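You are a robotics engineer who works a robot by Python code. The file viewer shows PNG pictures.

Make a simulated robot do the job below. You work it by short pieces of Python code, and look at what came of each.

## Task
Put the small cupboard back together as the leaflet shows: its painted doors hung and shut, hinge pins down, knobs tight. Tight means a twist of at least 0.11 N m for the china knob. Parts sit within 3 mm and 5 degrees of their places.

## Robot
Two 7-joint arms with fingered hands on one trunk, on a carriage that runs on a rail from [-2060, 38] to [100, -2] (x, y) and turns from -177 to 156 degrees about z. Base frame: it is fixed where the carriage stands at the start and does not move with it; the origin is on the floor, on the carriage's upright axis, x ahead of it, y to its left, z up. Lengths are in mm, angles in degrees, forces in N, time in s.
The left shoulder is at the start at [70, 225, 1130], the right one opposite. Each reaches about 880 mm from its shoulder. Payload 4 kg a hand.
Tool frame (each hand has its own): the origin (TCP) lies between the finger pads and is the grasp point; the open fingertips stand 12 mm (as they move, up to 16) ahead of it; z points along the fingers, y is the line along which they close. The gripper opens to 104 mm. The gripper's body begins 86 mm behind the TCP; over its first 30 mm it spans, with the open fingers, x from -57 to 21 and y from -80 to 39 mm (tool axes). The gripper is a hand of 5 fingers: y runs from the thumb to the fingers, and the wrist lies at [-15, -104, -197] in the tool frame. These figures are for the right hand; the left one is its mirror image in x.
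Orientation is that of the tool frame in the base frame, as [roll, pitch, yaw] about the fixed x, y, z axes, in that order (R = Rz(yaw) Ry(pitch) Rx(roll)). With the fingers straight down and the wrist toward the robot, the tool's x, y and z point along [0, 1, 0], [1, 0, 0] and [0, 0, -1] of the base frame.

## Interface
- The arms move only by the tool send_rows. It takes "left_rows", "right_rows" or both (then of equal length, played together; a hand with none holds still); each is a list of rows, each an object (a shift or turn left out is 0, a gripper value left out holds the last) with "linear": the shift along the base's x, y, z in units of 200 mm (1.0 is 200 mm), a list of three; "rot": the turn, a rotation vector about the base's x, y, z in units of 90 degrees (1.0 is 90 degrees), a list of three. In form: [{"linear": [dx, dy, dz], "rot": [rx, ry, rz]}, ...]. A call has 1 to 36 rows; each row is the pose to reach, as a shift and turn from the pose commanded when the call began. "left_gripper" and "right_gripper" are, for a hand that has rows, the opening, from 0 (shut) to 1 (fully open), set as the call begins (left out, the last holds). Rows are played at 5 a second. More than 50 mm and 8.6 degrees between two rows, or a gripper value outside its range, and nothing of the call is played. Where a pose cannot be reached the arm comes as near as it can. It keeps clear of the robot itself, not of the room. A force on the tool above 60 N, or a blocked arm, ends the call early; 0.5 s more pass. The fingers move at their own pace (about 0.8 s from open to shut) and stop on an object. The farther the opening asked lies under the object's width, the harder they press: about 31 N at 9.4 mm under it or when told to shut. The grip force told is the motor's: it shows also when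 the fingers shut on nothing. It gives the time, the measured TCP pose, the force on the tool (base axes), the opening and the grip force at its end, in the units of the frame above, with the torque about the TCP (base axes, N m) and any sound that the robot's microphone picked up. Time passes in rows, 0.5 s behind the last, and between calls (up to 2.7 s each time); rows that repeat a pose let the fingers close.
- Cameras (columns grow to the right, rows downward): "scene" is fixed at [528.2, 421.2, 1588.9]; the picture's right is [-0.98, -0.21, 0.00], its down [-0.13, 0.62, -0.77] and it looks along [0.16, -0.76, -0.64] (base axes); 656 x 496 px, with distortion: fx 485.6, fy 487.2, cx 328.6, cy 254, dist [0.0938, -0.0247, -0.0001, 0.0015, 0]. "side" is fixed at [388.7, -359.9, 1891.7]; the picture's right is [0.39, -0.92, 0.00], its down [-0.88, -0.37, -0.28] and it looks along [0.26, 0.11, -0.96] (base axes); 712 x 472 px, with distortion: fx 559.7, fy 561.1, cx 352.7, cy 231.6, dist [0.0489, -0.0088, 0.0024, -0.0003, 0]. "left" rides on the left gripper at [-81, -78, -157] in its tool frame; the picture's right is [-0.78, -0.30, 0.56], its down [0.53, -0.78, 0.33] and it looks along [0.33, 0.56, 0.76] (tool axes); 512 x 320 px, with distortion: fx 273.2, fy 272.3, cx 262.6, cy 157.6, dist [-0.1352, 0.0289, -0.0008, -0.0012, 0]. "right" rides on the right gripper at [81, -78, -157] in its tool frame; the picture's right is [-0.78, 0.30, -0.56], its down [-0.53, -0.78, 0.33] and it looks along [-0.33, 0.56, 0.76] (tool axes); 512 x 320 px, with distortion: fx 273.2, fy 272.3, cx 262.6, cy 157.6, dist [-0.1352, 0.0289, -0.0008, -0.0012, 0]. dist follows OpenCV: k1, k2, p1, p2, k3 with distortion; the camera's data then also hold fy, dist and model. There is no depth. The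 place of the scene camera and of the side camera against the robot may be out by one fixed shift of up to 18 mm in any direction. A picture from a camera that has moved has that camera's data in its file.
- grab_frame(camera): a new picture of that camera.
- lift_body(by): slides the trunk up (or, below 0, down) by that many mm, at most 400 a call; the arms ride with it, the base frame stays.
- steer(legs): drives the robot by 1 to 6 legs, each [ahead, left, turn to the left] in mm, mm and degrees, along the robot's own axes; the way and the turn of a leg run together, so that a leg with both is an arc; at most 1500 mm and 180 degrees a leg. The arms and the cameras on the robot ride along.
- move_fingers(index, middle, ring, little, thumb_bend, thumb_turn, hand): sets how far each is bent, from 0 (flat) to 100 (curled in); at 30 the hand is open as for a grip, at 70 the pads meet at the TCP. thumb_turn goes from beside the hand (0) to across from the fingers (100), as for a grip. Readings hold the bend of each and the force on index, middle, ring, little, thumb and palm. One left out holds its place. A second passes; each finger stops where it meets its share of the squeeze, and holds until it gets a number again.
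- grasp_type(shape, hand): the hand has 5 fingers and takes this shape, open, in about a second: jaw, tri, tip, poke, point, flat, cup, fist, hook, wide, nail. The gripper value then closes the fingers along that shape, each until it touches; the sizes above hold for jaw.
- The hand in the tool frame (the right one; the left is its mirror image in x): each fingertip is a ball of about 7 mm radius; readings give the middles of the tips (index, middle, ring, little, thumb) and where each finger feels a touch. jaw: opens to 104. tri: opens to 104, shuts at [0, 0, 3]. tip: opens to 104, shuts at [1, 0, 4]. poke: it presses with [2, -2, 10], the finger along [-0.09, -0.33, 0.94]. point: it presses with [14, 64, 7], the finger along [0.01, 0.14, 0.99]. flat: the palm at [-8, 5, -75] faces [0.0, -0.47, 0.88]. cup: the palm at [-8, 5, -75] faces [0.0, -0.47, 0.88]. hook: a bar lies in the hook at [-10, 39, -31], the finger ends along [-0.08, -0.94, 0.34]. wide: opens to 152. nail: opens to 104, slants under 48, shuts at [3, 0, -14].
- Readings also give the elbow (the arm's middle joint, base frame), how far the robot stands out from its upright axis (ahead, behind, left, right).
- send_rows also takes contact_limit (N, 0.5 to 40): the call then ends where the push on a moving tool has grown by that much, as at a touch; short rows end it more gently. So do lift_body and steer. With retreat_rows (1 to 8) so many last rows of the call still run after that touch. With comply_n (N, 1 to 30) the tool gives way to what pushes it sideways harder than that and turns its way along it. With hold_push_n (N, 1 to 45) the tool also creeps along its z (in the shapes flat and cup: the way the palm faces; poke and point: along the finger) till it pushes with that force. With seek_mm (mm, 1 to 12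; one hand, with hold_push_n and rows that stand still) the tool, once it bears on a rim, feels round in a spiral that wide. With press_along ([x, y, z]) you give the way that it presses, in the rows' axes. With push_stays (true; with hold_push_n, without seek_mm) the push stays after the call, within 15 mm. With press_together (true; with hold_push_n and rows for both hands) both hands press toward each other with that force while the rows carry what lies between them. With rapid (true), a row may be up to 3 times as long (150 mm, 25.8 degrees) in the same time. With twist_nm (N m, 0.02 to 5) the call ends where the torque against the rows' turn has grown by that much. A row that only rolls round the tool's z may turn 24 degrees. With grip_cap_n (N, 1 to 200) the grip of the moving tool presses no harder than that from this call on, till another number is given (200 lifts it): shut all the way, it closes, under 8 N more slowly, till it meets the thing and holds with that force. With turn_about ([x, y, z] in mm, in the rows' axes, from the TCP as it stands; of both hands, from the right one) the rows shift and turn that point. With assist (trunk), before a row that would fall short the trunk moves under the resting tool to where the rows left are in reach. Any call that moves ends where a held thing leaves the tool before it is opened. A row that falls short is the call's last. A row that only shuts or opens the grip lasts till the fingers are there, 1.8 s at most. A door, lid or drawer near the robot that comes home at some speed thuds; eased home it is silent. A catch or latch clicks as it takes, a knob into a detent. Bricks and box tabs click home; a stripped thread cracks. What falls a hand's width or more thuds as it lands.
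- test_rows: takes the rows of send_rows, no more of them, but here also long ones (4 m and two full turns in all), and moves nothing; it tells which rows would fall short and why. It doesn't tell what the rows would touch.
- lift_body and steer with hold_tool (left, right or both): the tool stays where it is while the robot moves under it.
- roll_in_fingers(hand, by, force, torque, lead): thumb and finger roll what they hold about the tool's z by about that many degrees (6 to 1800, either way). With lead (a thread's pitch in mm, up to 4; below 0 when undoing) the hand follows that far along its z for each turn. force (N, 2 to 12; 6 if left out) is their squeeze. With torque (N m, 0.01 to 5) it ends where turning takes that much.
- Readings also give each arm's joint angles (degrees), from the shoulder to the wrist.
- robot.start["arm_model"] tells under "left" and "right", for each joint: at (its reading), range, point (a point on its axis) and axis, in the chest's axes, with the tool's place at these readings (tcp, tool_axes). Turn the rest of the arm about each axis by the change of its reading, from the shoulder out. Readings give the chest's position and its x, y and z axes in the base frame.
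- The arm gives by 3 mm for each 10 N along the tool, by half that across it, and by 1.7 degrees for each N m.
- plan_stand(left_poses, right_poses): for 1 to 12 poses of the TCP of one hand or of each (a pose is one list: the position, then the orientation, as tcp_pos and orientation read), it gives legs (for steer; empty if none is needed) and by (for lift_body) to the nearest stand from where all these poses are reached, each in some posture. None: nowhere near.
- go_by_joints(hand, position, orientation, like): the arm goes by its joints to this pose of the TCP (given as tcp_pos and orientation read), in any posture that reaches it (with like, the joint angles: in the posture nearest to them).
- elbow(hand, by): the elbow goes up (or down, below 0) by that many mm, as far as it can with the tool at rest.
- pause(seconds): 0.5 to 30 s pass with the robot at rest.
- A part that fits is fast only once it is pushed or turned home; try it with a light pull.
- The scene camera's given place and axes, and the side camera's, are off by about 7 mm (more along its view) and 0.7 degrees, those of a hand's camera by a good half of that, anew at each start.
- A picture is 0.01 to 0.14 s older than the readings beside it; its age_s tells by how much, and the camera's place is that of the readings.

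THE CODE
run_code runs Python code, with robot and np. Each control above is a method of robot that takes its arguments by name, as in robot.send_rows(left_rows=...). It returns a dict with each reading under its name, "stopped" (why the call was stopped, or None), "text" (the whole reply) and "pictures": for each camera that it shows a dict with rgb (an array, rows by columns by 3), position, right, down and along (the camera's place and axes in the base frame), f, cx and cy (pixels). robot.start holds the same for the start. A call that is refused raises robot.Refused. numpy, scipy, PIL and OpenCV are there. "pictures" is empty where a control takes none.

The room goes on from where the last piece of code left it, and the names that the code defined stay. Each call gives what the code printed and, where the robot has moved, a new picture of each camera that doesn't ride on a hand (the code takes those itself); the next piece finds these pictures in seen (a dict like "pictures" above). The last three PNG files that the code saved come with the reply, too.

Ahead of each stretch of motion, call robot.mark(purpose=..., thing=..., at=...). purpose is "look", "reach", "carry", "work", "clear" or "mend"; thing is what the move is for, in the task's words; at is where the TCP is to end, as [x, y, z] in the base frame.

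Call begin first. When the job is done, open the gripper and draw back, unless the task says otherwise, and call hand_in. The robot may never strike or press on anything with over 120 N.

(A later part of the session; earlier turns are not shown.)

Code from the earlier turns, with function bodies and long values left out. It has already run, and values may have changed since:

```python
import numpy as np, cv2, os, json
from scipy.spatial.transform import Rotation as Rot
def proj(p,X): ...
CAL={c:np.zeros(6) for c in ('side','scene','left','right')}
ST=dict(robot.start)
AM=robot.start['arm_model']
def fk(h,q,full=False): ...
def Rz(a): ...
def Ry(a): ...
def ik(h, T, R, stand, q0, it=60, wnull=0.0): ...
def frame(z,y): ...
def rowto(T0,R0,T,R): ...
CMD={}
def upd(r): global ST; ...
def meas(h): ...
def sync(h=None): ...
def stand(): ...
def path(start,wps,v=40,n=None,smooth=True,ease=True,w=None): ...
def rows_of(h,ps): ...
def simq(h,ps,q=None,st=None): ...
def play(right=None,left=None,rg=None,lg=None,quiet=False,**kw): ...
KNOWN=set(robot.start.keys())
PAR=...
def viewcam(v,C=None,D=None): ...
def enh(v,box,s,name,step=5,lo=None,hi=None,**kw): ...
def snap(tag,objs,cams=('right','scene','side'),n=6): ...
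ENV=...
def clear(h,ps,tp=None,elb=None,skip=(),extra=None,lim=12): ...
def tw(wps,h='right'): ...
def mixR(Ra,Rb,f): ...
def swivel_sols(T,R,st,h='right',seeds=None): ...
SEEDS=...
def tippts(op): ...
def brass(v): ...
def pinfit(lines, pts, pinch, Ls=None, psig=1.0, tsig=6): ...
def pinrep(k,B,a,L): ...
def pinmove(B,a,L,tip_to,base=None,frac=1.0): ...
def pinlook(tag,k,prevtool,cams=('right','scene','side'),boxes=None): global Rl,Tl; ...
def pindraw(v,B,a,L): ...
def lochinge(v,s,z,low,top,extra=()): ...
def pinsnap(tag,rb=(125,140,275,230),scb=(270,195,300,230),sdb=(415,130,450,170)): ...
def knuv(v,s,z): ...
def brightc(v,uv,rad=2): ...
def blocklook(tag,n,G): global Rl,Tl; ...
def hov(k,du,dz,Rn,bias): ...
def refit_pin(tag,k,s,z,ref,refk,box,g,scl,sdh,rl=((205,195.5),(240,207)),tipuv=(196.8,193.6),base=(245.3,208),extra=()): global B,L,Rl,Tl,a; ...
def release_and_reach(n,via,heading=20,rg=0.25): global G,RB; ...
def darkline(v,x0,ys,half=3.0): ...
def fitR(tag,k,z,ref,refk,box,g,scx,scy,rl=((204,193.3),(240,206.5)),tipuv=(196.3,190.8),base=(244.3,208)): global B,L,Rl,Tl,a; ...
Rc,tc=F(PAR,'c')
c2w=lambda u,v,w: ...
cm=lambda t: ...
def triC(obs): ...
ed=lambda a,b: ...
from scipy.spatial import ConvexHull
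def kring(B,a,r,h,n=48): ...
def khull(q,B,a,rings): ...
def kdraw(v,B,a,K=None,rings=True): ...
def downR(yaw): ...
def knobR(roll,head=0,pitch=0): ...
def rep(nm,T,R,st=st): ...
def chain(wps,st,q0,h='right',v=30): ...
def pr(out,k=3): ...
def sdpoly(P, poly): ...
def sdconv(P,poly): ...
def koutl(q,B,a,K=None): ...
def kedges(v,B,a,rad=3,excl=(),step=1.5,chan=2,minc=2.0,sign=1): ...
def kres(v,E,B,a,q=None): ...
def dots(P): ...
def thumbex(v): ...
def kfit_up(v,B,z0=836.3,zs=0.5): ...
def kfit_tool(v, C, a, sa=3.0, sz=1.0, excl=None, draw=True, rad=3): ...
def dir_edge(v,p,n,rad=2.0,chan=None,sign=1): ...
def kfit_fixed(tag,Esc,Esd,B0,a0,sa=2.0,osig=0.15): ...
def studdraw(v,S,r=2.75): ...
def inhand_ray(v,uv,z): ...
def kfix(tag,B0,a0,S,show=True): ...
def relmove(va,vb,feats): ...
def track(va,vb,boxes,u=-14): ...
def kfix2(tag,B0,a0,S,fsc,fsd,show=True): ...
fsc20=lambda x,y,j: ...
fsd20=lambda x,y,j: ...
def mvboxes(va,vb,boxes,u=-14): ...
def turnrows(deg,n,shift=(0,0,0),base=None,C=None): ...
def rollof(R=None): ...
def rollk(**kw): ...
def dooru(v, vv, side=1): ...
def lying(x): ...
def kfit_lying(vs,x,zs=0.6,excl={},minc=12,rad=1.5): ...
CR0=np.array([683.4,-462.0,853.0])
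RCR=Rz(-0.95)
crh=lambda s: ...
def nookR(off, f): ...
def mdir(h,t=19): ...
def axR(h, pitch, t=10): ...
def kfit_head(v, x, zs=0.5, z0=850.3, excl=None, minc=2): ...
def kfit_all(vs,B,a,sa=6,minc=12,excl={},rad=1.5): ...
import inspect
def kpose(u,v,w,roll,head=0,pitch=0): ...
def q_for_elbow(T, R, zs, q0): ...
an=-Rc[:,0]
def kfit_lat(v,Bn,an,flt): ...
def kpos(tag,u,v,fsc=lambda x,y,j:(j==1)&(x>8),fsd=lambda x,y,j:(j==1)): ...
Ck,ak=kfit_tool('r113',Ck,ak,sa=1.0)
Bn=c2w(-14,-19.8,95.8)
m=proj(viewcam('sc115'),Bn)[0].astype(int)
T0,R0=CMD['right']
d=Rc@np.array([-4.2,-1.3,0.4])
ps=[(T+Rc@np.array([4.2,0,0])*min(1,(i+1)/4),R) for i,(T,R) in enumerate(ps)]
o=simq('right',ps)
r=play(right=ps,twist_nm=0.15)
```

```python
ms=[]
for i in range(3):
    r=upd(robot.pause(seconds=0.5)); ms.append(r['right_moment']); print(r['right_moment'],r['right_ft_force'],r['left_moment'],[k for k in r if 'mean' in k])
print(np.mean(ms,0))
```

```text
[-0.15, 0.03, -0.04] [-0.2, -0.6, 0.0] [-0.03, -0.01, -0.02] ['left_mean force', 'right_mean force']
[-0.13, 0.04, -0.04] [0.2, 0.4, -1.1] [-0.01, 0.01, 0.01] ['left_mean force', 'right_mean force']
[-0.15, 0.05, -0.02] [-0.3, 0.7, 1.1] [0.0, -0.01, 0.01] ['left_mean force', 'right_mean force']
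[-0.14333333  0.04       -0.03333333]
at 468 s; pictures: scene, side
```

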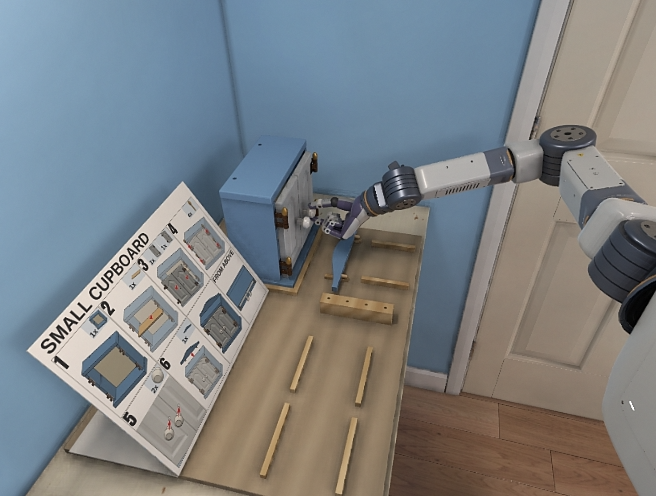

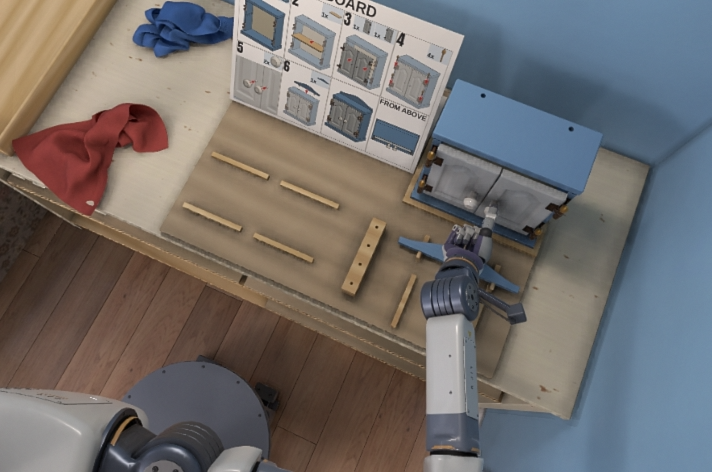

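```python
print([(s,round(crh(s),1)) for s in range(0,125,10)])
for k in ('wallB','wallR','cb1','cb2','dow1','dow2','leaflet','block','bat1','bat2','frame','ledge','cup','tray'):
    R_,c_,h_=ENV[k]; print(k,c_.round(),h_.round(),np.degrees(np.arctan2(R_[1,0],R_[0,0])).round(1))
print(SEEDS); print(CAL)
print(AM['left']['range'])
Tp=c2w(96.5,-8,222.3+23); Rp=downR(PAR['cyaw'])
for h in (10,20,30,40):
    for z in (1130,1230,1300):
        S=swivel_sols(Tp+[0,0,20],Rp,(97,-4,h,z)); print(h,z,[(round(m),q.round().astype(int).tolist(),e.round().astype(int).tolist()) for m,q,e in S[:1]])
```

```text
[(0, np.float64(35.3)), (10, np.float64(34.9)), (20, np.float64(33.8)), (30, np.float64(32.0)), (40, np.float64(29.6)), (50, np.float64(26.9)), (60, np.float64(23.9)), (70, np.float64(21.0)), (80, np.float64(18.2)), (90, np.float64(15.7)), (100, np.float64(13.8)), (110, np.float64(12.6)), (120, np.float64(12.0))]
wallB [1130.    0. 1250.] [  70.  900. 1250.] 0.0
wallR [ 350. -829. 1250.] [ 850.   71. 1250.] 0.0
cb1 [ 695. -388.  842.] [30.  6.  6.] 0.0
cb2 [ 692. -534.  842.] [28.  6.  6.] 0.0
dow1 [ 678. -387.  853.] [6. 4. 4.] -1.0
dow2 [ 676. -537.  853.] [6. 4. 4.] -1.0
leaflet [911. -95. 971.] [149. 220.   4.] 0.0
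block [ 633. -292.  853.] [76. 14. 18.] 0.0
bat1 [ 585. -391.  844.] [55.  7.  8.] 0.0
bat2 [ 585. -534.  844.] [55.  7.  8.] 0.0
frame [ 790. -456.  842.] [ 21. 140.   6.] -1.0
ledge [ 796. -456.  845.] [ 15. 128.  10.] -1.0
cup [ 865. -458.  967.] [ 54. 126. 111.] -1.0
tray [740. 600. 861.] [260. 200.  39.] 0.0
[[10, 45, 35, 85, 105, -60, -120], [0, 60, 20, 100, 100, -60, 0], [0, 40, 0, 100, 0, -40, 0], [-30, 100, 30, 100, 140, -40, -40], [10, 30, 20, 100, -60, 40, 90], [10, 30, 20, 100, 60, -40, 60]]
{'side': array([ 7.99370203,  1.50500651, -9.76302224,  0.19371512, -0.14417278,  0.07672299]), 'scene': array([ 1.25150204, -8.47445897,  2.47356655,  0.3380512 ,  0.82072478,  0.12063264]), 'left': array([-0.4456996 , -2.74476178, -0.50415452, -0.48905893, -0.54623014, -0.46150342]), 'right': array([ 0.12293548, -1.43589119,  3.1425697 ,  0.44363578, -0.30160579,  0.02080613])}
[[-66.0, 170.0], [-23.0, 147.0], [-147.0, 147.0], [2.0, 144.0], [-164.0, 164.0], [-115.0, 115.0], [-172.0, 172.0]]
10 1130 []
10 1230 [(12, [93, 38, -39, 14, 50, -68, -20], [510, -362, 1260])]
10 1300 [(21, [93, 45, -94, 23, 101, -55, -13], [494, -394, 1311])]
20 1130 [(13, [106, 49, -40, 15, 43, -79, -21], [530, -352, 1208])]
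20 1230 [(35, [80, 59, -34, 37, 54, -75, -12], [511, -397, 1213])]
20 1300 [(39, [67, 60, -30, 41, 58, -69, -10], [499, -406, 1246])]
30 1130 [(29, [-37, 112, 39, 31, 107, -69, -14], [509, -384, 1232])]
30 1230 [(35, [-31, 105, 22, 45, 111, -55, -9], [489, -415, 1301])]
30 1300 [(46, [42, 77, -15, 48, 68, -67, -8], [496, -415, 1252])]
40 1130 [(32, [-20, 97, 60, 34, 70, -81, -16], [534, -369, 1183])]
40 1230 [(39, [-18, 83, 57, 47, 65, -76, -13], [516, -389, 1205])]
40 1300 [(45, [-18, 77, 53, 50, 64, -70, -12], [505, -392, 1237])]
at 468 s; pictures: none, as the robot has not moved
```

```python
CY=-0.95
def crest_flat(s,h,t=0): return np.array(CR0)+RCR@np.array([h,s,t])
TLp=crest_flat(52,13.0,3.3); RLp=downR(CY)
print(TLp)
SEEDL=[[96,78,-72,130,62,-78,57],[60,60,-20,60,60,-60,0],[30,60,0,60,90,-60,60],[0,90,30,60,100,-60,60]]
for h in (-25,-30,-35,-40,-45,-50):
    for z in (1080,1130):
        S=swivel_sols(TLp,RLp,(97,-4,h,z),h='left',seeds=SEEDL); print(h,z,[(round(m),q.round().astype(int).tolist(),e.round().astype(int).tolist()) for m,q,e in S[:1]])
print(robot.plan_stand(left_poses=[list(TLp)+list(Rot.from_matrix(RLp).as_euler('xyz',degrees=True))])['text'][:600])
```

```text
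[ 697.26036622 -410.22268597  856.3       ]
-25 1080 []
-25 1130 []
-30 1080 [(12, [85, -11, -84, 38, 46, -83, 80], [511, -84, 1055])]
-30 1130 [(10, [80, -13, -84, 35, 41, -79, 81], [503, -87, 1076])]
-35 1080 [(22, [85, -1, -86, 49, 47, -87, 85], [545, -77, 1054])]
-35 1130 [(21, [80, -2, -85, 47, 42, -83, 86], [539, -78, 1073])]
-40 1080 [(26, [86, 8, -87, 58, 48, -89, 89], [572, -74, 1056])]
-40 1130 [(29, [80, 7, -86, 56, 43, -86, 90], [567, -75, 1073])]
-45 1080 [(24, [86, 17, -88, 66, 49, -91, 93], [595, -73, 1059])]
-45 1130 [(26, [80, 16, -86, 64, 44, -89, 94], [590, -74, 1075])]
-50 1080 [(22, [87, 25, -89, 72, 51, -93, 96], [614, -74, 1062])]
-50 1130 [(25, [80, 24, -87, 71, 45, -90, 97], [610, -74, 1078])]
legs: [[0.0, 0.0, -90.0]]
by: 0.0
at 468 s; pictures: scene, side
```

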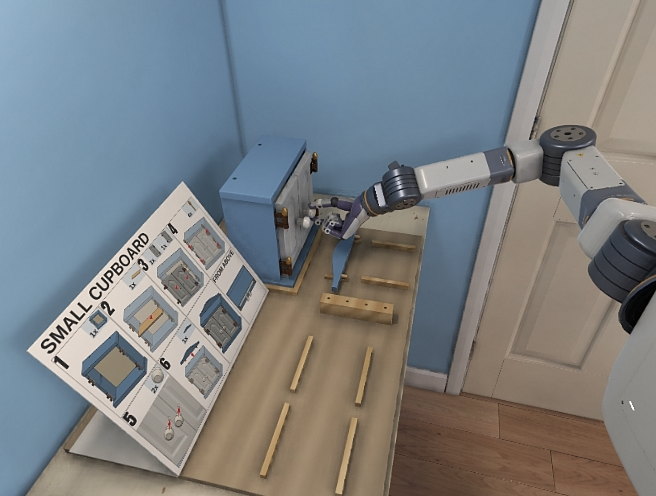

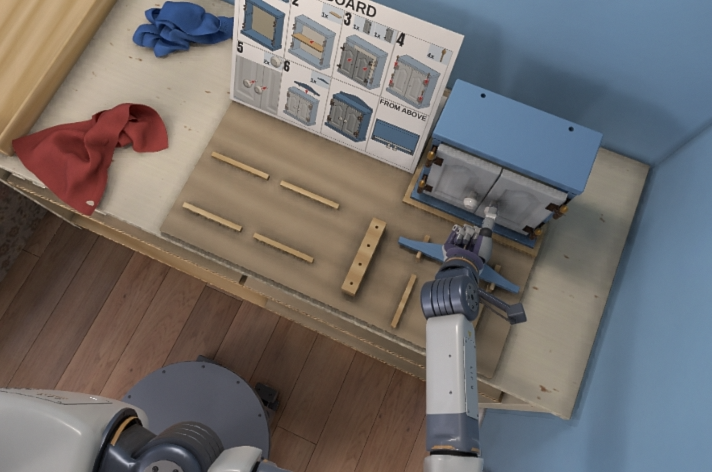

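```python
T0,R0=meas('right'); HS=(97,-4,-40,1130)
TW=np.array([510,-585,1075.]); RW=downR(-30)
print('angle',np.degrees(Rot.from_matrix(RW@R0.T).magnitude()))
for nm,wps in {'direct':[(T0+Rc@[-28,0,0],R0),(T0+[-110,-25,45],mixR(R0,RW,0.3)),(TW,RW)],
               'via0':[(T0+Rc@[-28,0,0],R0),(T0+[-110,-25,45],knobR(40,0,15)),((T0+TW)/2+[-60,-20,45],knobR(15,5,55)),(TW,RW)]}.items():
    ps=path((T0,R0),wps,v=45,w=8); o=simq('right',ps); print(nm,len(ps)); pr(o,3); print(clear('right',ps[3:],tp=tippts(40),elb=[x[2][3] for x in o][3:],lim=25))
    q=o[-1][0]
    for h in (0,-15,-30,-40):
        q,e,P=ik('right',TW,RW,(97,-4,h,1130),q,it=30,wnull=0.03); print('  h',h,q.round().astype(int).tolist(),round(e,1),P[3].round())
qW=q.copy()
```

```text
angle 157.9214134614652
direct 23
   0 [99, 103, -110, 108, 50, -34, -139] 0.0 [250, -543, 1113]
   3 [71, 113, -86, 113, 67, -29, -170] 0.0 [202, -542, 1167]
   6 [3, 136, -57, 111, 65, 12, -162] 0.0 [282, -445, 1363]
   9 [4, 142, -62, 109, 37, 18, -156] 0.0 [269, -422, 1387]
   12 [9, 145, -64, 107, 10, 21, -153] 0.0 [242, -414, 1397]
   15 [20, 145, -62, 106, -28, 26, -142] 0.0 [191, -427, 1385]
   18 [31, 145, -61, 107, -52, 34, -145] 0.0 [149, -440, 1364]
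   21 [43, 143, -59, 109, -70, 43, -154] 0.0 [111, -458, 1327]
   22 [46, 142, -59, 109, -74, 46, -154] 0.0 [105, -465, 1314]
{}
  h 0 [28, 125, -31, 107, -81, 51, -144] 0.0 [  94. -514. 1301.]
  h -15 [-15, 120, 16, 100, -85, 54, -140] 0.0 [  92. -537. 1294.]
  h -30 [-41, 139, 38, 88, -76, 48, -143] 0.0 [  97. -512. 1319.]
  h -40 [-61, 146, 67, 78, -86, 58, -145] 0.0 [  92. -522. 1265.]
via0 25
   0 [99, 103, -110, 108, 50, -34, -139] 0.0 [249, -543, 1113]
   3 [88, 109, -99, 119, 42, -48, -148] 0.0 [216, -545, 1129]
   6 [77, 112, -87, 125, 36, -61, -159] 0.0 [204, -543, 1155]
   9 [27, 132, -53, 125, 52, -44, -167] 0.0 [206, -481, 1327]
   12 [10, 146, -54, 126, 49, -32, -171] 65.6 [241, -410, 1400]
   15 [9, 146, -64, 121, 22, -19, -171] 113.1 [242, -411, 1399]
   18 [36, 146, -58, 116, -88, 38, -97] 0.1 [127, -441, 1355]
   21 [49, 141, -59, 112, -83, 47, -132] 0.0 [100, -470, 1304]
   24 [57, 137, -58, 109, -82, 56, -152] 0.0 [96, -490, 1266]
{}
  h 0 [39, 116, -33, 107, -90, 62, -143] 0.0 [  92. -540. 1248.]
  h -15 [-15, 119, 17, 100, -85, 55, -140] 0.0 [  92. -540. 1290.]
  h -30 [-41, 138, 39, 88, -76, 48, -143] 0.0 [  96. -513. 1318.]
  h -40 [-61, 146, 67, 78, -86, 58, -145] 0.0 [  92. -522. 1265.]
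at 468 s; pictures: none, as the robot has not moved
```

```python
def fkb(h,q,st):
    t,r_=fk(h,q)[:2]; C=Rz(st[2]); return C@t+np.array([st[0],st[1],st[3]]),C@r_
def jblend(h,qa,qb,st,n=8): return [fkb(h,np.array(qa)*(1-f)+np.array(qb)*f,st) for f in np.linspace(0,1,n+1)[1:]]
st0=stand(); qn=np.array(ST['right_joint angles'])
Tr=(T0+Rc@[-45,0,3],R0); qa=simq('right',path((T0,R0),[Tr]))[-1][0]
for TW,yw in (([510,-585,1075.],-10),([520,-590,1060.],10),([500,-580,1060.],-30)):
    TW=np.array(TW); RW=downR(yw)
    qb,e,P=ik('right',TW,RW,st0,[100,100,-100,100,100,-70,0],it=60,wnull=0.05); print(yw,qb.round(),e,P[3].round())
    wp=jblend('right',qa,qb,st0,6); print([w[0].round().tolist() for w in wp])
    ps=path((T0,R0),[Tr]+wp[:-1]+[(TW,RW)],v=45,w=8); o=simq('right',ps); print(len(ps)); pr(o,3); print(clear('right',ps[3:],tp=tippts(40),elb=[x[2][3] for x in o][3:],lim=25))
    q=o[-1][0]
    for h in (0,-15,-30,-40):
        q,e,P=ik('right',TW,RW,(97,-4,h,1130),q,it=30,wnull=0.03); print('  h',h,q.round().astype(int).tolist(),round(e,1),P[3].round())
```

```text
-10 [101. 123. -68. 103.  89. -84.   3.] 1.4852557243133202e-07 [ 135. -533. 1106.]
[[704.0, -538.0, 977.0], [669.0, -581.0, 994.0], [627.0, -604.0, 1008.0], [585.0, -608.0, 1024.0], [546.0, -600.0, 1046.0], [510.0, -585.0, 1075.0]]
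27
   0 [99, 103, -110, 108, 50, -35, -139] 0.0 [249, -543, 1113]
   3 [96, 109, -104, 113, 51, -39, -124] 0.0 [216, -545, 1115]
   6 [96, 111, -98, 110, 58, -45, -108] 0.0 [208, -544, 1117]
   9 [97, 112, -94, 109, 63, -51, -92] 0.0 [197, -544, 1116]
   12 [98, 114, -89, 108, 67, -57, -75] 0.0 [185, -543, 1113]
   15 [99, 116, -85, 107, 72, -63, -57] 0.0 [175, -541, 1111]
   18 [100, 118, -80, 106, 77, -70, -40] 0.0 [164, -539, 1109]
   21 [100, 120, -75, 105, 82, -76, -22] 0.0 [151, -537, 1108]
   24 [99, 122, -69, 103, 87, -82, -3] 0.0 [138, -534, 1109]
   26 [98, 123, -67, 103, 90, -83, 3] 0.0 [131, -532, 1112]
{}
  h 0 [95, 102, -69, 102, 88, -79, 10] 0.0 [ 116. -566. 1133.]
  h -15 [93, 77, -69, 95, 85, -78, 13] 0.0 [ 112. -580. 1142.]
  h -30 [94, 52, -71, 83, 83, -76, 11] 0.0 [ 108. -568. 1151.]
  h -40 [95, 36, -72, 73, 83, -74, 7] 0.0 [ 107. -545. 1159.]
10 [103. 120. -72.  94.  99. -85. -21.] 1.1247747285259883e-07 [ 153. -537. 1102.]
[[706.0, -542.0, 972.0], [674.0, -588.0, 984.0], [634.0, -612.0, 995.0], [594.0, -617.0, 1008.0], [556.0, -607.0, 1029.0], [520.0, -590.0, 1060.0]]
25
   0 [99, 104, -110, 108, 50, -35, -139] 0.0 [249, -543, 1113]
   3 [96, 109, -103, 112, 53, -40, -125] 0.0 [217, -545, 1116]
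   6 [95, 110, -97, 108, 61, -45, -111] 0.0 [210, -545, 1118]
   9 [95, 112, -93, 106, 68, -52, -96] 0.0 [200, -544, 1119]
   12 [96, 113, -88, 103, 75, -58, -81] 0.0 [190, -543, 1117]
   15 [97, 115, -84, 101, 81, -65, -65] 0.0 [180, -542, 1116]
   18 [98, 117, -79, 98, 89, -71, -50] 0.0 [169, -540, 1115]
   21 [98, 119, -74, 95, 96, -78, -33] 0.0 [156, -538, 1115]
   24 [97, 121, -70, 94, 102, -82, -21] 0.0 [145, -536, 1117]
{}
  h 0 [94, 100, -72, 93, 101, -77, -16] 0.0 [ 129. -568. 1134.]
  h -15 [93, 75, -72, 86, 98, -75, -14] 0.0 [ 124. -579. 1142.]
  h -30 [93, 50, -72, 73, 97, -74, -17] 0.0 [ 123. -565. 1149.]
  h -40 [94, 32, -72, 60, 97, -74, -22] 0.0 [ 127. -539. 1157.]
-30 [ 97. 126. -69. 112.  78. -84.  28.] 1.3767563824483911e-07 [ 116. -528. 1113.]
[[699.0, -534.0, 974.0], [659.0, -573.0, 988.0], [614.0, -594.0, 1000.0], [570.0, -597.0, 1014.0], [532.0, -590.0, 1034.0], [500.0, -580.0, 1060.0]]
29
   0 [99, 103, -110, 108, 50, -35, -139] 0.0 [250, -543, 1113]
   3 [96, 109, -104, 114, 50, -39, -122] 0.0 [214, -544, 1114]
   6 [96, 111, -99, 112, 55, -44, -106] 0.0 [205, -544, 1115]
   9 [97, 113, -96, 112, 58, -50, -87] 0.0 [192, -543, 1114]
   12 [98, 115, -92, 112, 61, -56, -69] 0.0 [180, -542, 1111]
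   15 [99, 117, -88, 112, 64, -62, -50] 0.0 [169, -540, 1107]
   18 [101, 119, -84, 112, 67, -68, -31] 0.0 [157, -538, 1104]
   21 [101, 121, -80, 112, 70, -75, -12] 0.0 [146, -535, 1102]
   24 [101, 123, -75, 112, 73, -80, 8] 0.0 [134, -532, 1102]
   27 [100, 125, -71, 112, 77, -85, 26] 0.0 [122, -529, 1105]
   28 [99, 126, -70, 112, 77, -85, 28] 0.0 [119, -528, 1107]
{}
  h 0 [95, 103, -71, 110, 75, -83, 35] 0.0 [ 108. -564. 1132.]
  h -15 [93, 78, -71, 103, 72, -82, 39] 0.0 [ 106. -580. 1141.]
  h -30 [94, 54, -73, 92, 70, -80, 37] 0.0 [ 101. -569. 1149.]
  h -40 [94, 38, -75, 82, 70, -77, 34] 0.0 [  98. -548. 1157.]
at 468 s; pictures: none, as the robot has not moved
```

```python
GL=np.array([13,52,3.3]); GR=np.array([23.5,-10,0.]); RGR=frame(np.array([-1.,0,0]),np.array([0,0,-1.]))
def crR(psi,phi): return Rz(psi)@Ry(-phi)
def Lpose(O,Rcr): return np.array(O)+Rcr@GL,Rcr@downR(0)
def Rpose(O,Rcr,back=0): return np.array(O)+Rcr@(GR+[back,0,0]),Rcr@RGR
qL=np.array(ST['left_joint angles']); Tl0,Rl0=fkb('left',qL,HS); print(Tl0.round())
ps=path((Tl0,Rl0),[(TLp+[0,25,110],RLp),(TLp+[0,0,50],RLp),(TLp,RLp)]); o=simq('left',ps,qL,HS); pr(o,3); qLp=o[-1][0]
qWr=np.array([95,36,-72,73,83,-74,7.])
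for O,psi,phi in (([600,-440,990],-20,90),([600,-440,990],0,90),([600,-420,1000],-35,90),([600,-420,1000],-20,75),([620,-400,1020],-10,90),([580,-400,1040],-20,90)):
    Rcr=crR(psi,phi); ps=path((TLp,RLp),[(TLp+[0,0,35],RLp),Lpose(O,Rcr)],w=8); o=simq('left',ps,qLp,HS); print(O,psi,phi,len(ps)); pr(o,4)
    ps=path((np.array([510,-585,1075.]),downR(-10)),[Rpose(O,Rcr,60),Rpose(O,Rcr)]); o=simq('right',ps,qWr,HS); pr(o[-1:],4)
```

```text
[ 684.  -84. 1081.]
   0 [96, 74, -73, 128, 61, -81, 60] 0.0 [587, 298, 1149]
   3 [97, 51, -78, 114, 55, -91, 74] 0.0 [631, 173, 1163]
   6 [96, 31, -85, 93, 53, -94, 84] 0.0 [627, 53, 1166]
   9 [92, 12, -89, 64, 54, -93, 90] 0.0 [586, -53, 1143]
   12 [84, 7, -92, 57, 50, -85, 92] 0.0 [570, -75, 1096]
   13 [83, 7, -92, 56, 49, -84, 92] 0.0 [568, -76, 1090]
[600, -440, 990] -20 90 15
   0 [85, 8, -91, 57, 50, -85, 92] 0.0 [570, -75, 1099]
   4 [90, 11, -99, 77, 31, -93, 105] 0.0 [583, -59, 1128]
   8 [90, 10, -109, 88, 5, -105, 114] 0.0 [580, -63, 1122]
   12 [77, 11, -109, 88, -38, -112, 104] 0.0 [574, -53, 1046]
   14 [71, 12, -106, 86, -51, -110, 101] 0.0 [570, -43, 1016]
   0 [93, 21, -81, 79, 68, -72, 40] 0.0 [189, -508, 1151]
[600, -440, 990] 0 90 15
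   0 [85, 8, -91, 57, 50, -85, 92] 0.0 [570, -75, 1099]
   4 [91, 7, -100, 71, 34, -97, 104] 0.0 [568, -80, 1130]
   8 [91, 1, -112, 77, 15, -113, 112] 0.0 [547, -105, 1129]
   12 [106, -22, -146, 73, 41, -114, 132] 78.6 [440, -178, 1198]
   14 [107, -22, -146, 75, 40, -114, 131] 122.6 [438, -176, 1207]
   0 [90, 21, -76, 74, 78, -67, 13] 0.0 [187, -510, 1136]
[600, -420, 1000] -35 90 15
   0 [85, 8, -91, 57, 50, -86, 92] 0.0 [570, -75, 1099]
   4 [90, 15, -98, 81, 30, -90, 106] 0.0 [594, -40, 1128]
   8 [89, 18, -107, 96, -2, -97, 114] 0.0 [603, -21, 1117]
   12 [80, 21, -112, 98, -42, -102, 113] 0.0 [606, -1, 1067]
   14 [75, 23, -109, 97, -55, -100, 111] 0.0 [604, 13, 1038]
   0 [97, 17, -85, 81, 64, -79, 60] 0.0 [204, -495, 1173]
[600, -420, 1000] -20 75 13
   0 [85, 8, -91, 57, 50, -85, 92] 0.0 [570, -75, 1099]
   4 [91, 12, -99, 79, 32, -93, 104] 0.0 [586, -53, 1135]
   8 [92, 13, -109, 95, 6, -106, 112] 0.0 [589, -49, 1138]
   12 [78, 16, -105, 100, -33, -112, 99] 0.0 [591, -28, 1054]
   0 [97, 10, -82, 60, 80, -83, 30] 0.0 [239, -466, 1175]
[620, -400, 1020] -10 90 15
   0 [85, 8, -91, 57, 50, -85, 92] 0.0 [570, -75, 1099]
   4 [92, 10, -99, 75, 33, -96, 104] 0.0 [578, -66, 1136]
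   8 [94, 9, -110, 88, 11, -110, 112] 0.0 [575, -70, 1145]
   12 [113, -10, -146, 92, 31, -114, 141] 60.1 [489, -131, 1246]
   14 [122, -22, -146, 95, 48, -114, 145] 140.4 [415, -157, 1282]
   0 [95, 16, -79, 74, 74, -71, 30] 0.0 [213, -490, 1165]
[580, -400, 1040] -20 90 15
   0 [85, 8, -91, 57, 50, -85, 92] 0.0 [570, -75, 1099]
   4 [92, 12, -99, 79, 33, -94, 105] 0.0 [585, -55, 1139]
   8 [95, 12, -109, 94, 8, -108, 112] 0.0 [587, -51, 1152]
   12 [74, 17, -99, 101, -47, -111, 91] 0.0 [590, -17, 1034]
   14 [68, 19, -97, 102, -60, -108, 87] 0.0 [585, -3, 1004]
   0 [99, 21, -81, 85, 71, -77, 46] 0.0 [185, -506, 1185]
at 468 s; pictures: none, as the robot has not moved
```

```python
sync('right'); T0,R0=CMD['right']
TW=np.array([505,-580,1065.]); RW=downR(-30)
Tr=(T0+Rc@[-45,0,3],R0); qa=simq('right',path((T0,R0),[Tr]))[-1][0]
qb,e,P=ik('right',TW,RW,st0,[100,100,-100,100,100,-70,0],it=60,wnull=0.05)
wp=jblend('right',qa,qb,st0,6)
ps=[(T0,R0),(T0+Rc@[-3,0,0],R0)]+path((T0+Rc@[-3,0,0],R0),[(T0+Rc@[-24,0,0],R0),Tr]+wp[:-1]+[(TW,RW)],v=45,w=8.2)
o=simq('right',ps); print(len(ps),tw(ps)); print([np.round(Rc.T@(p[0]-T0)).tolist() for p in ps[:7]])
print(clear('right',ps,tp=tippts(42),elb=[x[2][3] for x in o],lim=20))
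```

```text
30 right hand would fall short: row 27 (row 27: joint 7 at its end (1 is at the shoulder); short by 6.0 mm and 189.0 degrees; another posture of the arm reaches the last pose; with assist the robot looks for a place from which the rows are in reach)
[[0.0, 0.0, 0.0], [-3.0, 0.0, 0.0], [-25.0, 0.0, 0.0], [-50.0, -1.0, 5.0], [-57.0, -11.0, 11.0], [-61.0, -27.0, 15.0], [-65.0, -45.0, 20.0]]
{'doorRs': (17.1, 'th', 0), 'knobL': (19.6, 'ring', 0), 'knobR': (7.7, 'idx', 0)}
at 468 s; pictures: scene, side
```

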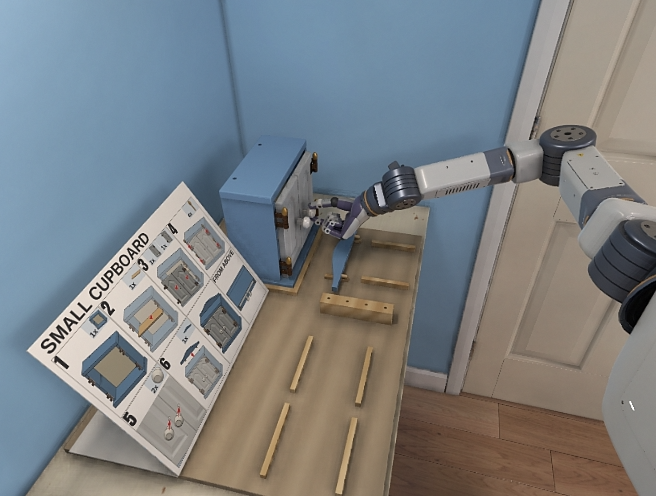

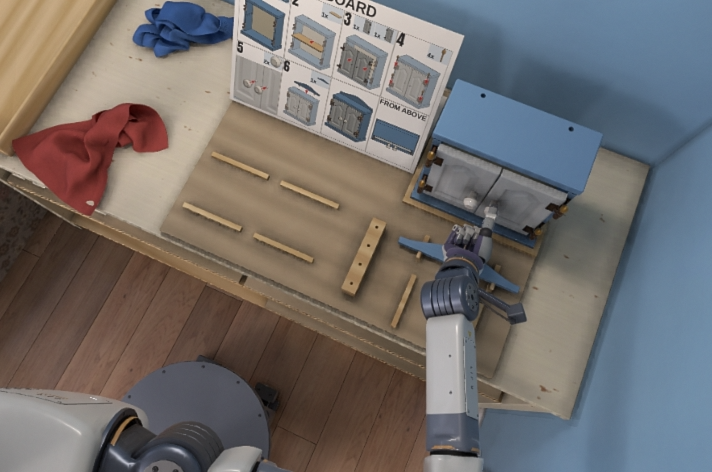

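```python
rw=rows_of('right',ps); print([(np.round(np.array(x['rot'])*90).astype(int).tolist(),round(np.linalg.norm(x['rot'])*90)) for x in rw[20:]])
print(tw(ps[:26]))
```

```text
[([95, -19, -99], 139), ([101, -21, -104], 147), ([106, -24, -110], 155), ([112, -26, -115], 163), ([117, -29, -120], 171), ([123, -32, -125], 178), ([-120, 33, 122], 174), ([-114, 33, 116], 166), ([-110, 33, 111], 160), ([-109, 33, 110], 158)]
every row is in reach
at 468 s; pictures: scene, side
```

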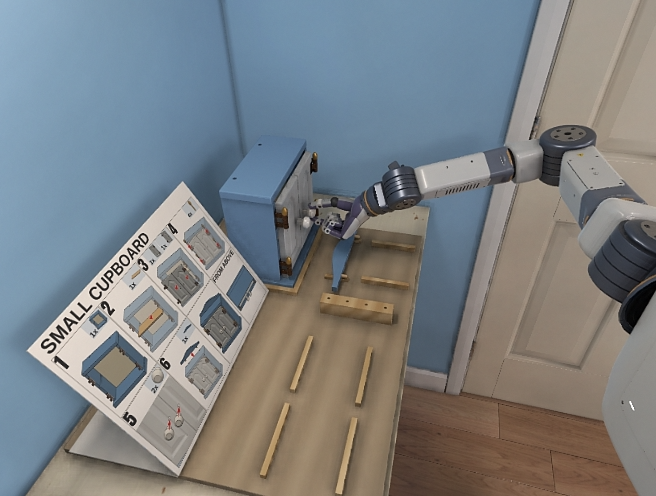

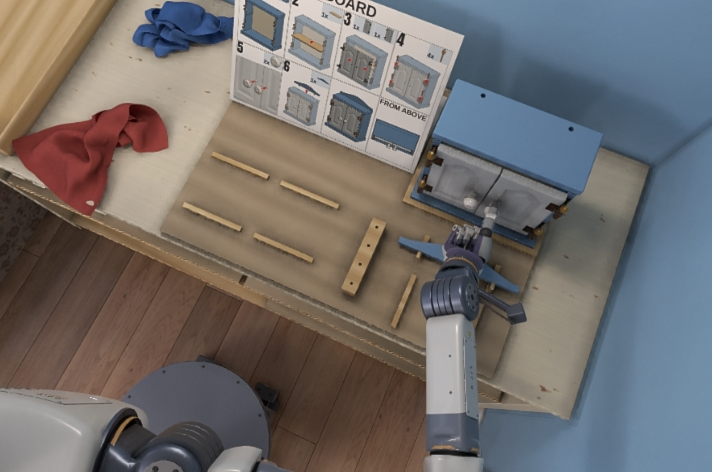

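```python
TW=np.array([515,-585,1065.]); RW=downR(0)
qb,e,P=ik('right',TW,RW,st0,[100,100,-100,100,100,-70,0],it=60,wnull=0.05)
wp=jblend('right',qa,qb,st0,6)
ps=[(T0,R0),(T0+Rc@[-3,0,0],R0)]+path((T0+Rc@[-3,0,0],R0),[(T0+Rc@[-24,0,0],R0),Tr]+wp[:-1]+[(TW,RW)],v=45,w=8.2)
o=simq('right',ps); t_=tw(ps); print(len(ps),t_,round(np.linalg.norm(rows_of('right',ps)[-1]['rot'])*90))
c_=clear('right',ps[3:],tp=tippts(42),elb=[x[2][3] for x in o][3:],lim=20); print(c_)
if t_.startswith('every') and all(v[0]>6 for v in c_.values()):
    robot.mark(purpose='clear',thing='china knob',at=TW.round().tolist())
    r=play(right=ps,rg=0.4)
    snap('118',[],cams=('right','scene','side'))
    print([dooru('sd118',v) for v in (-60,-30,-15,15,30,60)],cm('118'))
    print('R',kpos('118',-15,-19.5)); print('L',kpos('118',-15,19.8))
    enh('sd118',(410,130,590,260),6,'a.png',lo=20,hi=220)
    enh('sc118',(260,135,340,290),6,'b.png',lo=20,hi=220)
```

```text
28 right hand would fall short: row 28 (row 28: joint 7 at its end (1 is at the shoulder); short by 2.0 mm and 20.0 degrees; another posture of the arm reaches the last pose; with assist the robot looks for a place from which the rows are in reach) 179
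{}
at 468 s; pictures: scene, side
```

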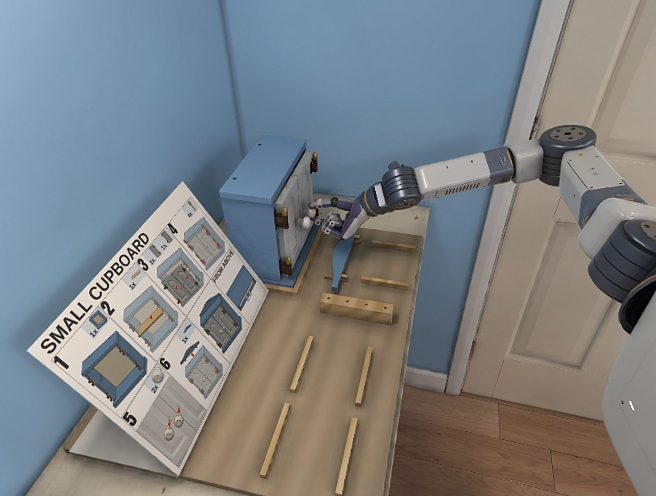

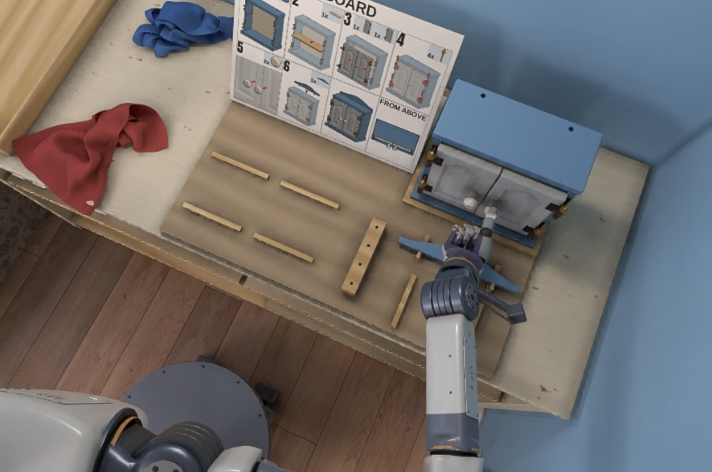

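```python
def rows_of(h,ps):
    out=[]; prev=np.zeros(3)
    for T,R in ps:
        rw=rowto(*CMD[h],T,R); v=np.array(rw['rot'],float); n=np.linalg.norm(v)
        if n>1e-6:
            alt=v*(n-4)/n
            if np.linalg.norm(alt-prev)<np.linalg.norm(v-prev): v=alt
        rw['rot']=[float(x) for x in v]; prev=v; out.append(rw)
    return out
TW=np.array([515,-585,1065.]); RW=downR(-5)
qb,e,P=ik('right',TW,RW,st0,[100,100,-100,100,100,-70,0],it=60,wnull=0.05)
wp=jblend('right',qa,qb,st0,6)
ps=[(T0,R0),(T0+Rc@[-3,0,0],R0)]+path((T0+Rc@[-3,0,0],R0),[(T0+Rc@[-24,0,0],R0),Tr]+wp[:-1]+[(TW,RW)],v=45,w=8.2)
o=simq('right',ps); t_=tw(ps); print(len(ps),t_,round(np.linalg.norm(rows_of('right',ps)[-1]['rot'])*90))
c_=clear('right',ps[3:],tp=tippts(42),elb=[x[2][3] for x in o][3:],lim=20); print(c_)
if t_.startswith('every') and all(v[0]>6 for v in c_.values()):
    robot.mark(purpose='clear',thing='china knob',at=TW.round().tolist())
    r=play(right=ps,rg=0.4)
    snap('118',[],cams=('right','scene','side'))
    print([dooru('sd118',v) for v in (-60,-30,-15,15,30,60)],cm('118'))
    print('R',kpos('118',-15,-19.5)); print('L',kpos('118',-15,19.8))
    enh('sd118',(410,130,590,260),6,'a.png',lo=20,hi=220)
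    enh('sc118',(260,135,340,290),6,'b.png',lo=20,hi=220)
```

```text
28 every row is in reach 185
{}
right t 475.0 stopped: None | tcp [ 514.8 -586.4 1062.5] err [-0.2 -1.4 -2.5] [ 0.2  0.1 -0.4] | F [-0.2, 0.1, 0.5] M [0.0, 0.04, 0.02] | w 42.6 0.0 [0.0, 0.1, 0.0, 0.1, 0.0, 0.0] 
    q [127.3, 119.3, -80.5, 100.8, 79.9, -97.3, -3.8] elbow [186.0, -528.1, 1039.7] chest z 1129.9
   * right joints allow a turn about the tool's z of : [210.0, -70.0]
[np.float64(-15.3), np.float64(-15.3), np.float64(-15.4), np.float64(-14.9), np.float64(-14.9), np.float64(-15.1)] [(array([ 0.12, -0.44], dtype=float32), 0.945), (array([ 0.11, -0.36], dtype=float32), 0.96), (array([-0.37, -0.01], dtype=float32), 0.977)]
R (array([-15.23, -19.62,  95.69]), array([-0.1 , -0.06]), 21, 28)
L (array([-14.96,  20.29,  96.29]), array([-0.32, -0.25]), 16, 34)
at 475 s; pictures: scene, side, a.png, b.png
```

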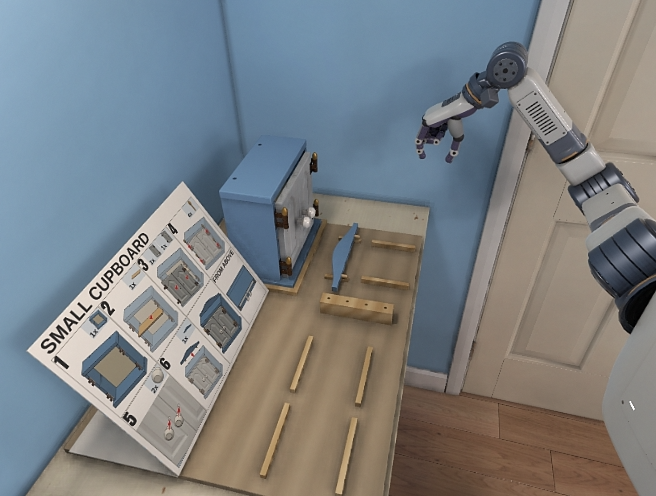

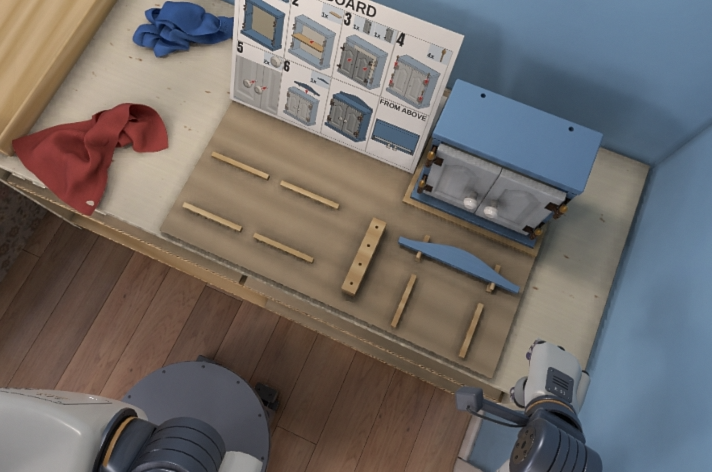

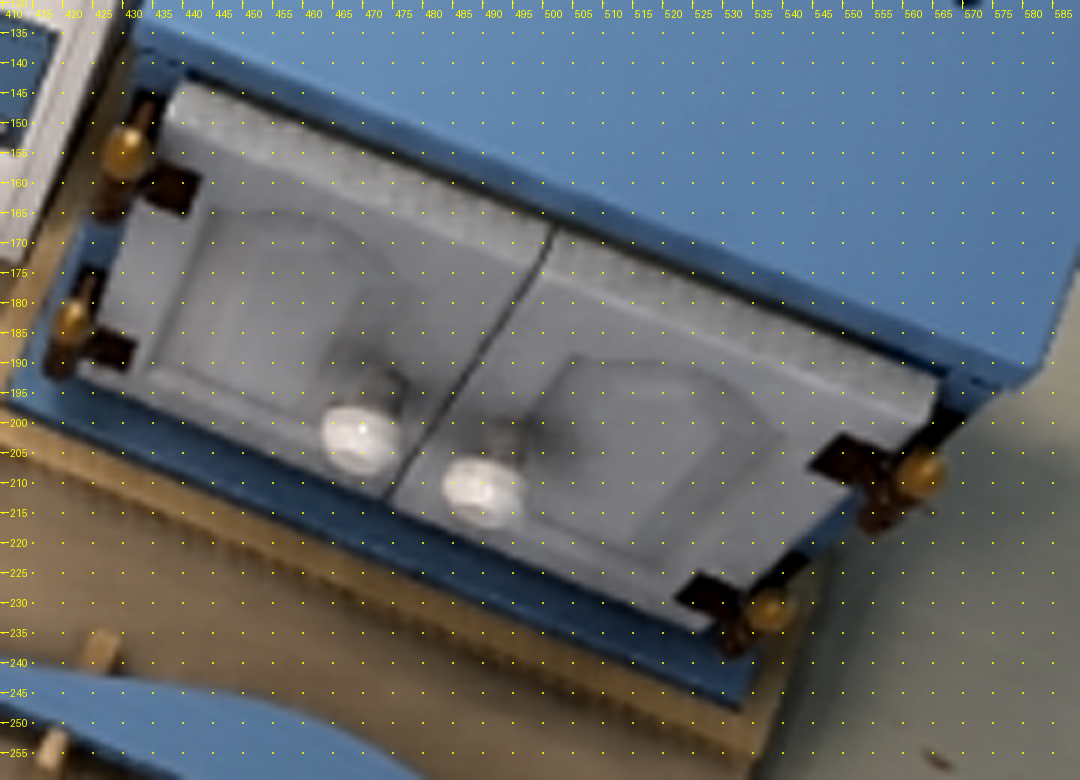

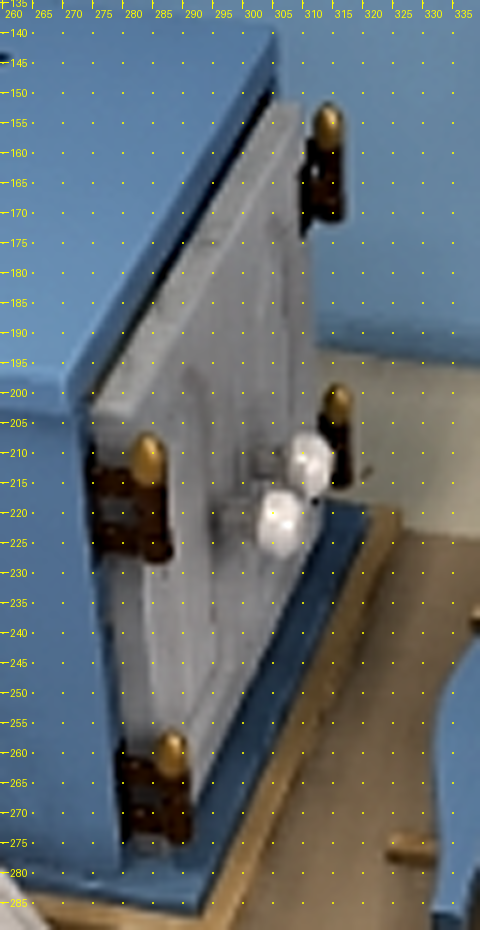

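```python
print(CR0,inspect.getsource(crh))
CT=11.5
def crest_lines(q,O,Rcr,T=CT,dl=12,rd=3.5):
    S=np.linspace(-122,122,41); out=[]
    for t in (T/2,-T/2):
        P=np.array([[0,-122,t]]+[[crh(s),s,t] for s in S]+[[0,122,t],[0,-122,t]]); out.append(proj(q,O+P@Rcr.T))
    for s in (-122,122):
        for h in (0,12): out.append(proj(q,O+np.array([[h,s,T/2],[h,s,-T/2]])@Rcr.T))
    for s in (-74.87,74.87):
        P=np.array([[h,s+rd*np.cos(a),rd*np.sin(a)] for h in (0,-dl) for a in np.linspace(0,6.28,16)]); P=proj(q,O+P@Rcr.T); H=ConvexHull(P); out.append(P[np.r_[H.vertices,H.vertices[0]]])
    return out
O=np.array(CR0,float)
enh('sd118',(392,228,528,302),8,'a.png',lo=20,hi=200,lines=crest_lines(viewcam('sd118'),O,RCR))
enh('sc118',(318,216,368,298),12,'b.png',lo=20,hi=200,lines=crest_lines(viewcam('sc118'),O,RCR))
```

```text
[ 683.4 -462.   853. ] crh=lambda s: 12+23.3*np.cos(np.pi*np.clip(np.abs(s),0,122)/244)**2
at 475 s; pictures: a.png, b.png
```

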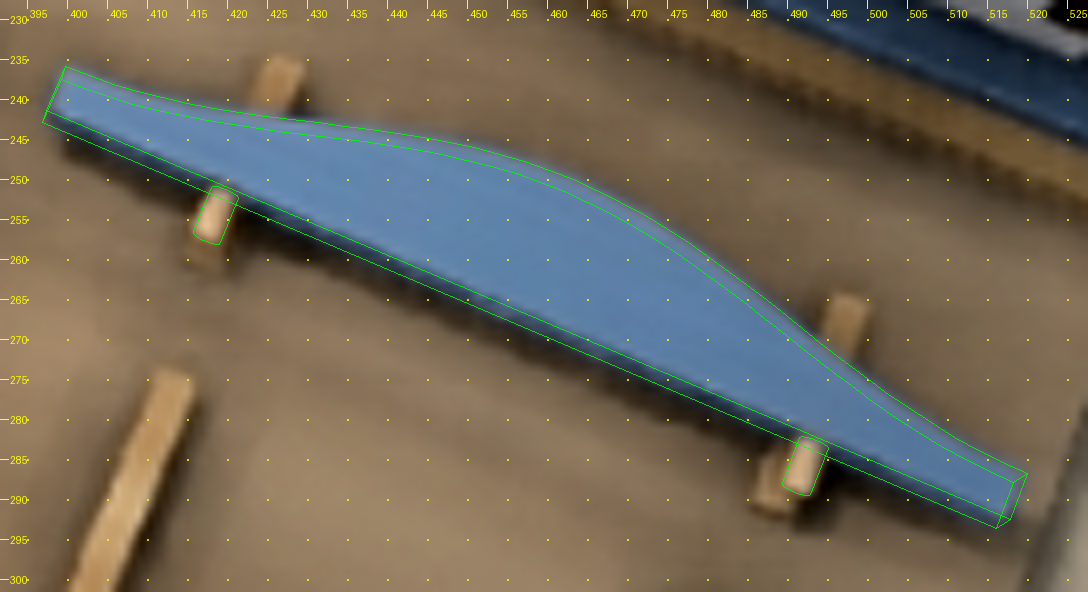

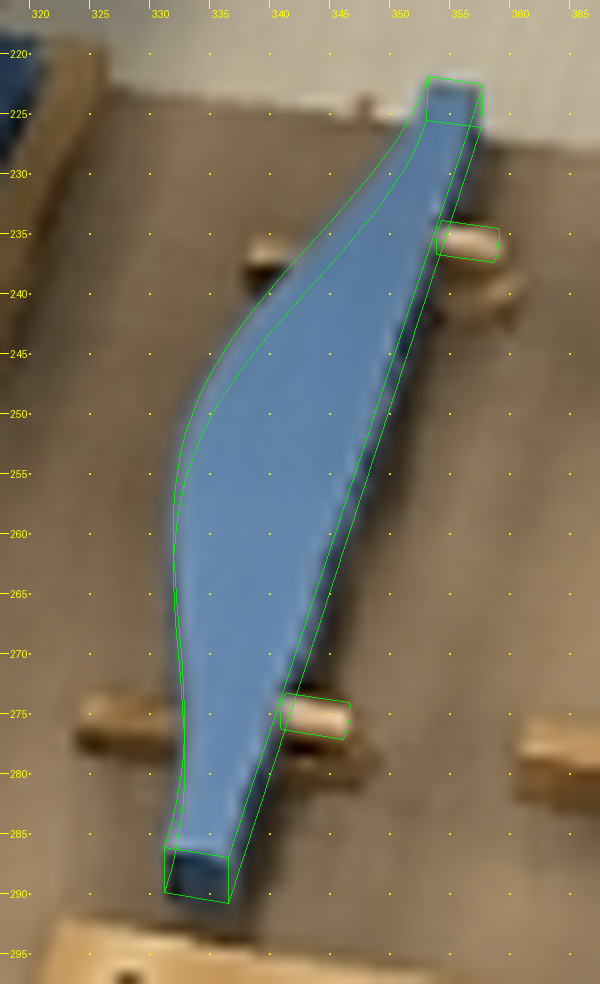

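```python
robot.mark(purpose='reach',thing='crest',at=[697,-410,856])
r=upd(robot.steer(legs=[[0,0,-55]],hold_tool='right')); sync()
for k in ('time','stopped','robot x, y, heading','chest position','left_tcp_pos','left_orientation','left_joint angles','left_elbow','right_tcp_pos','right_orientation','right_joint angles','right_elbow'): print(k,r[k])
for k,v in r.items():
    if k not in KNOWN: print('*',k,v)
```

```text
time 483.3
stopped None
robot x, y, heading [101.8, -2.5, -40.8]
chest position [98.0, -2.5, 1130.1]
left_tcp_pos [684.3, -89.4, 1079.9]
left_orientation [165.3, 0.0, 54.3]
left_joint angles [96.2, 78.4, -72.6, 130.2, 62.8, -78.4, 57.4]
left_elbow [579.7, 316.7, 1145.7]
right_tcp_pos [509.8, -589.7, 1064.2]
right_orientation [-179.9, -0.3, 84.1]
right_joint angles [108.5, 35.8, -99.1, 69.7, 104.5, -60.0, -1.3]
right_elbow [91.0, -533.7, 1218.1]
at 483 s; pictures: scene, side
```

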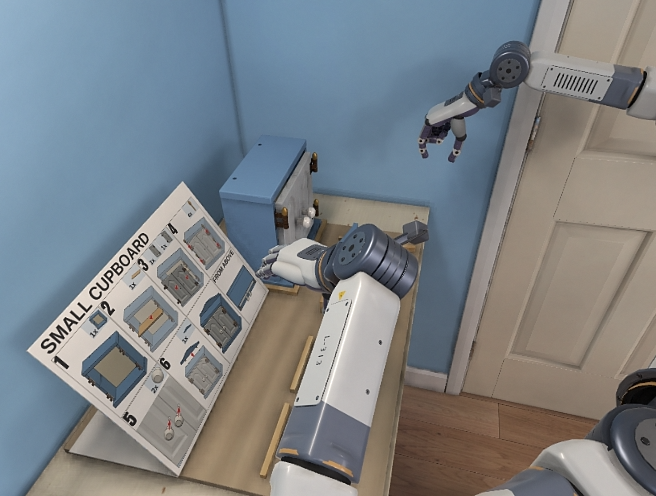

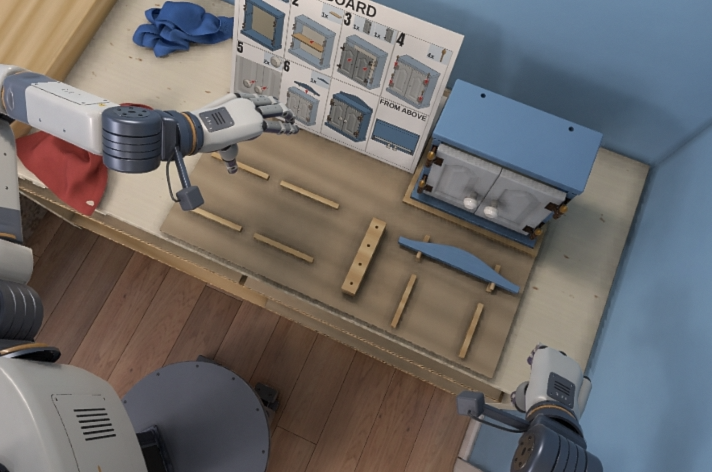

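```python
robot.mark(purpose='reach',thing='crest',at=TLp.round().tolist())
r=upd(robot.grasp_type(shape='tri',hand='left')); sync('left'); print(r['left_fingertips'],r['left_bend'])
def tripts(h,op):
    tp=np.array(ST[h+'_fingertips'],float); tp[0,1]=tp[1,1]=op/2+7; tp[4,1]=-op/2-7; return tp
TLh=TLp+[-4,0,32]
ps=path(CMD['left'],[(TLp+[-22,70,130],mixR(CMD['left'][1],RLp,0.8)),(TLp+[-12,8,65],RLp),(TLh,RLp)],v=42)
o=simq('left',ps); pr(o,3); t_=tw(ps,'left'); print(len(ps),t_)
c_=clear('left',ps,tp=tripts('left',52),elb=[x[2][3] for x in o],lim=25); print(c_)
print(clear('left',[(TLp,RLp)],tp=tripts('left',52),lim=25))
```

```text
[[-7.9, 57.3, 2.9], [9.0, 58.3, 3.6], [25.3, -7.5, -51.7], [37.8, -8.8, -56.4], [-0.1, -59.3, 2.3]] [31.0, 30.0, 93.0, 92.0, 30.0, 97.0]
   0 [96, 74, -73, 129, 61, -82, 62] 0.0 [596, 292, 1149]
   3 [96, 50, -80, 116, 54, -94, 79] 0.0 [639, 157, 1160]
   6 [95, 29, -86, 94, 53, -97, 91] 0.0 [630, 34, 1157]
   9 [89, 11, -91, 65, 53, -91, 93] 0.0 [588, -63, 1127]
   11 [86, 9, -92, 60, 51, -87, 93] 0.0 [580, -74, 1108]
12 every row is in reach
{'knobL': (19.9, 'idx', 11), 'crest7': (20.9, 'idx', 11), 'crest8': (21.6, 'mid', 11), 'crest9': (24.6, 'mid', 11)}
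{'table': (23.7, 'mid', 0), 'board': (9.7, 'mid', 0), 'bat1': (20.0, 'th', 0), 'crest6': (19.0, 'idx', 0), 'crest7': (5.7, 'idx', 0), 'crest8': (9.5, 'mid', 0), 'crest9': (15.0, 'th', 0), 'dow1': (13.3, 'th', 0), 'cb1': (3.1, 'mid', 0)}
at 484 s; pictures: scene, side
```

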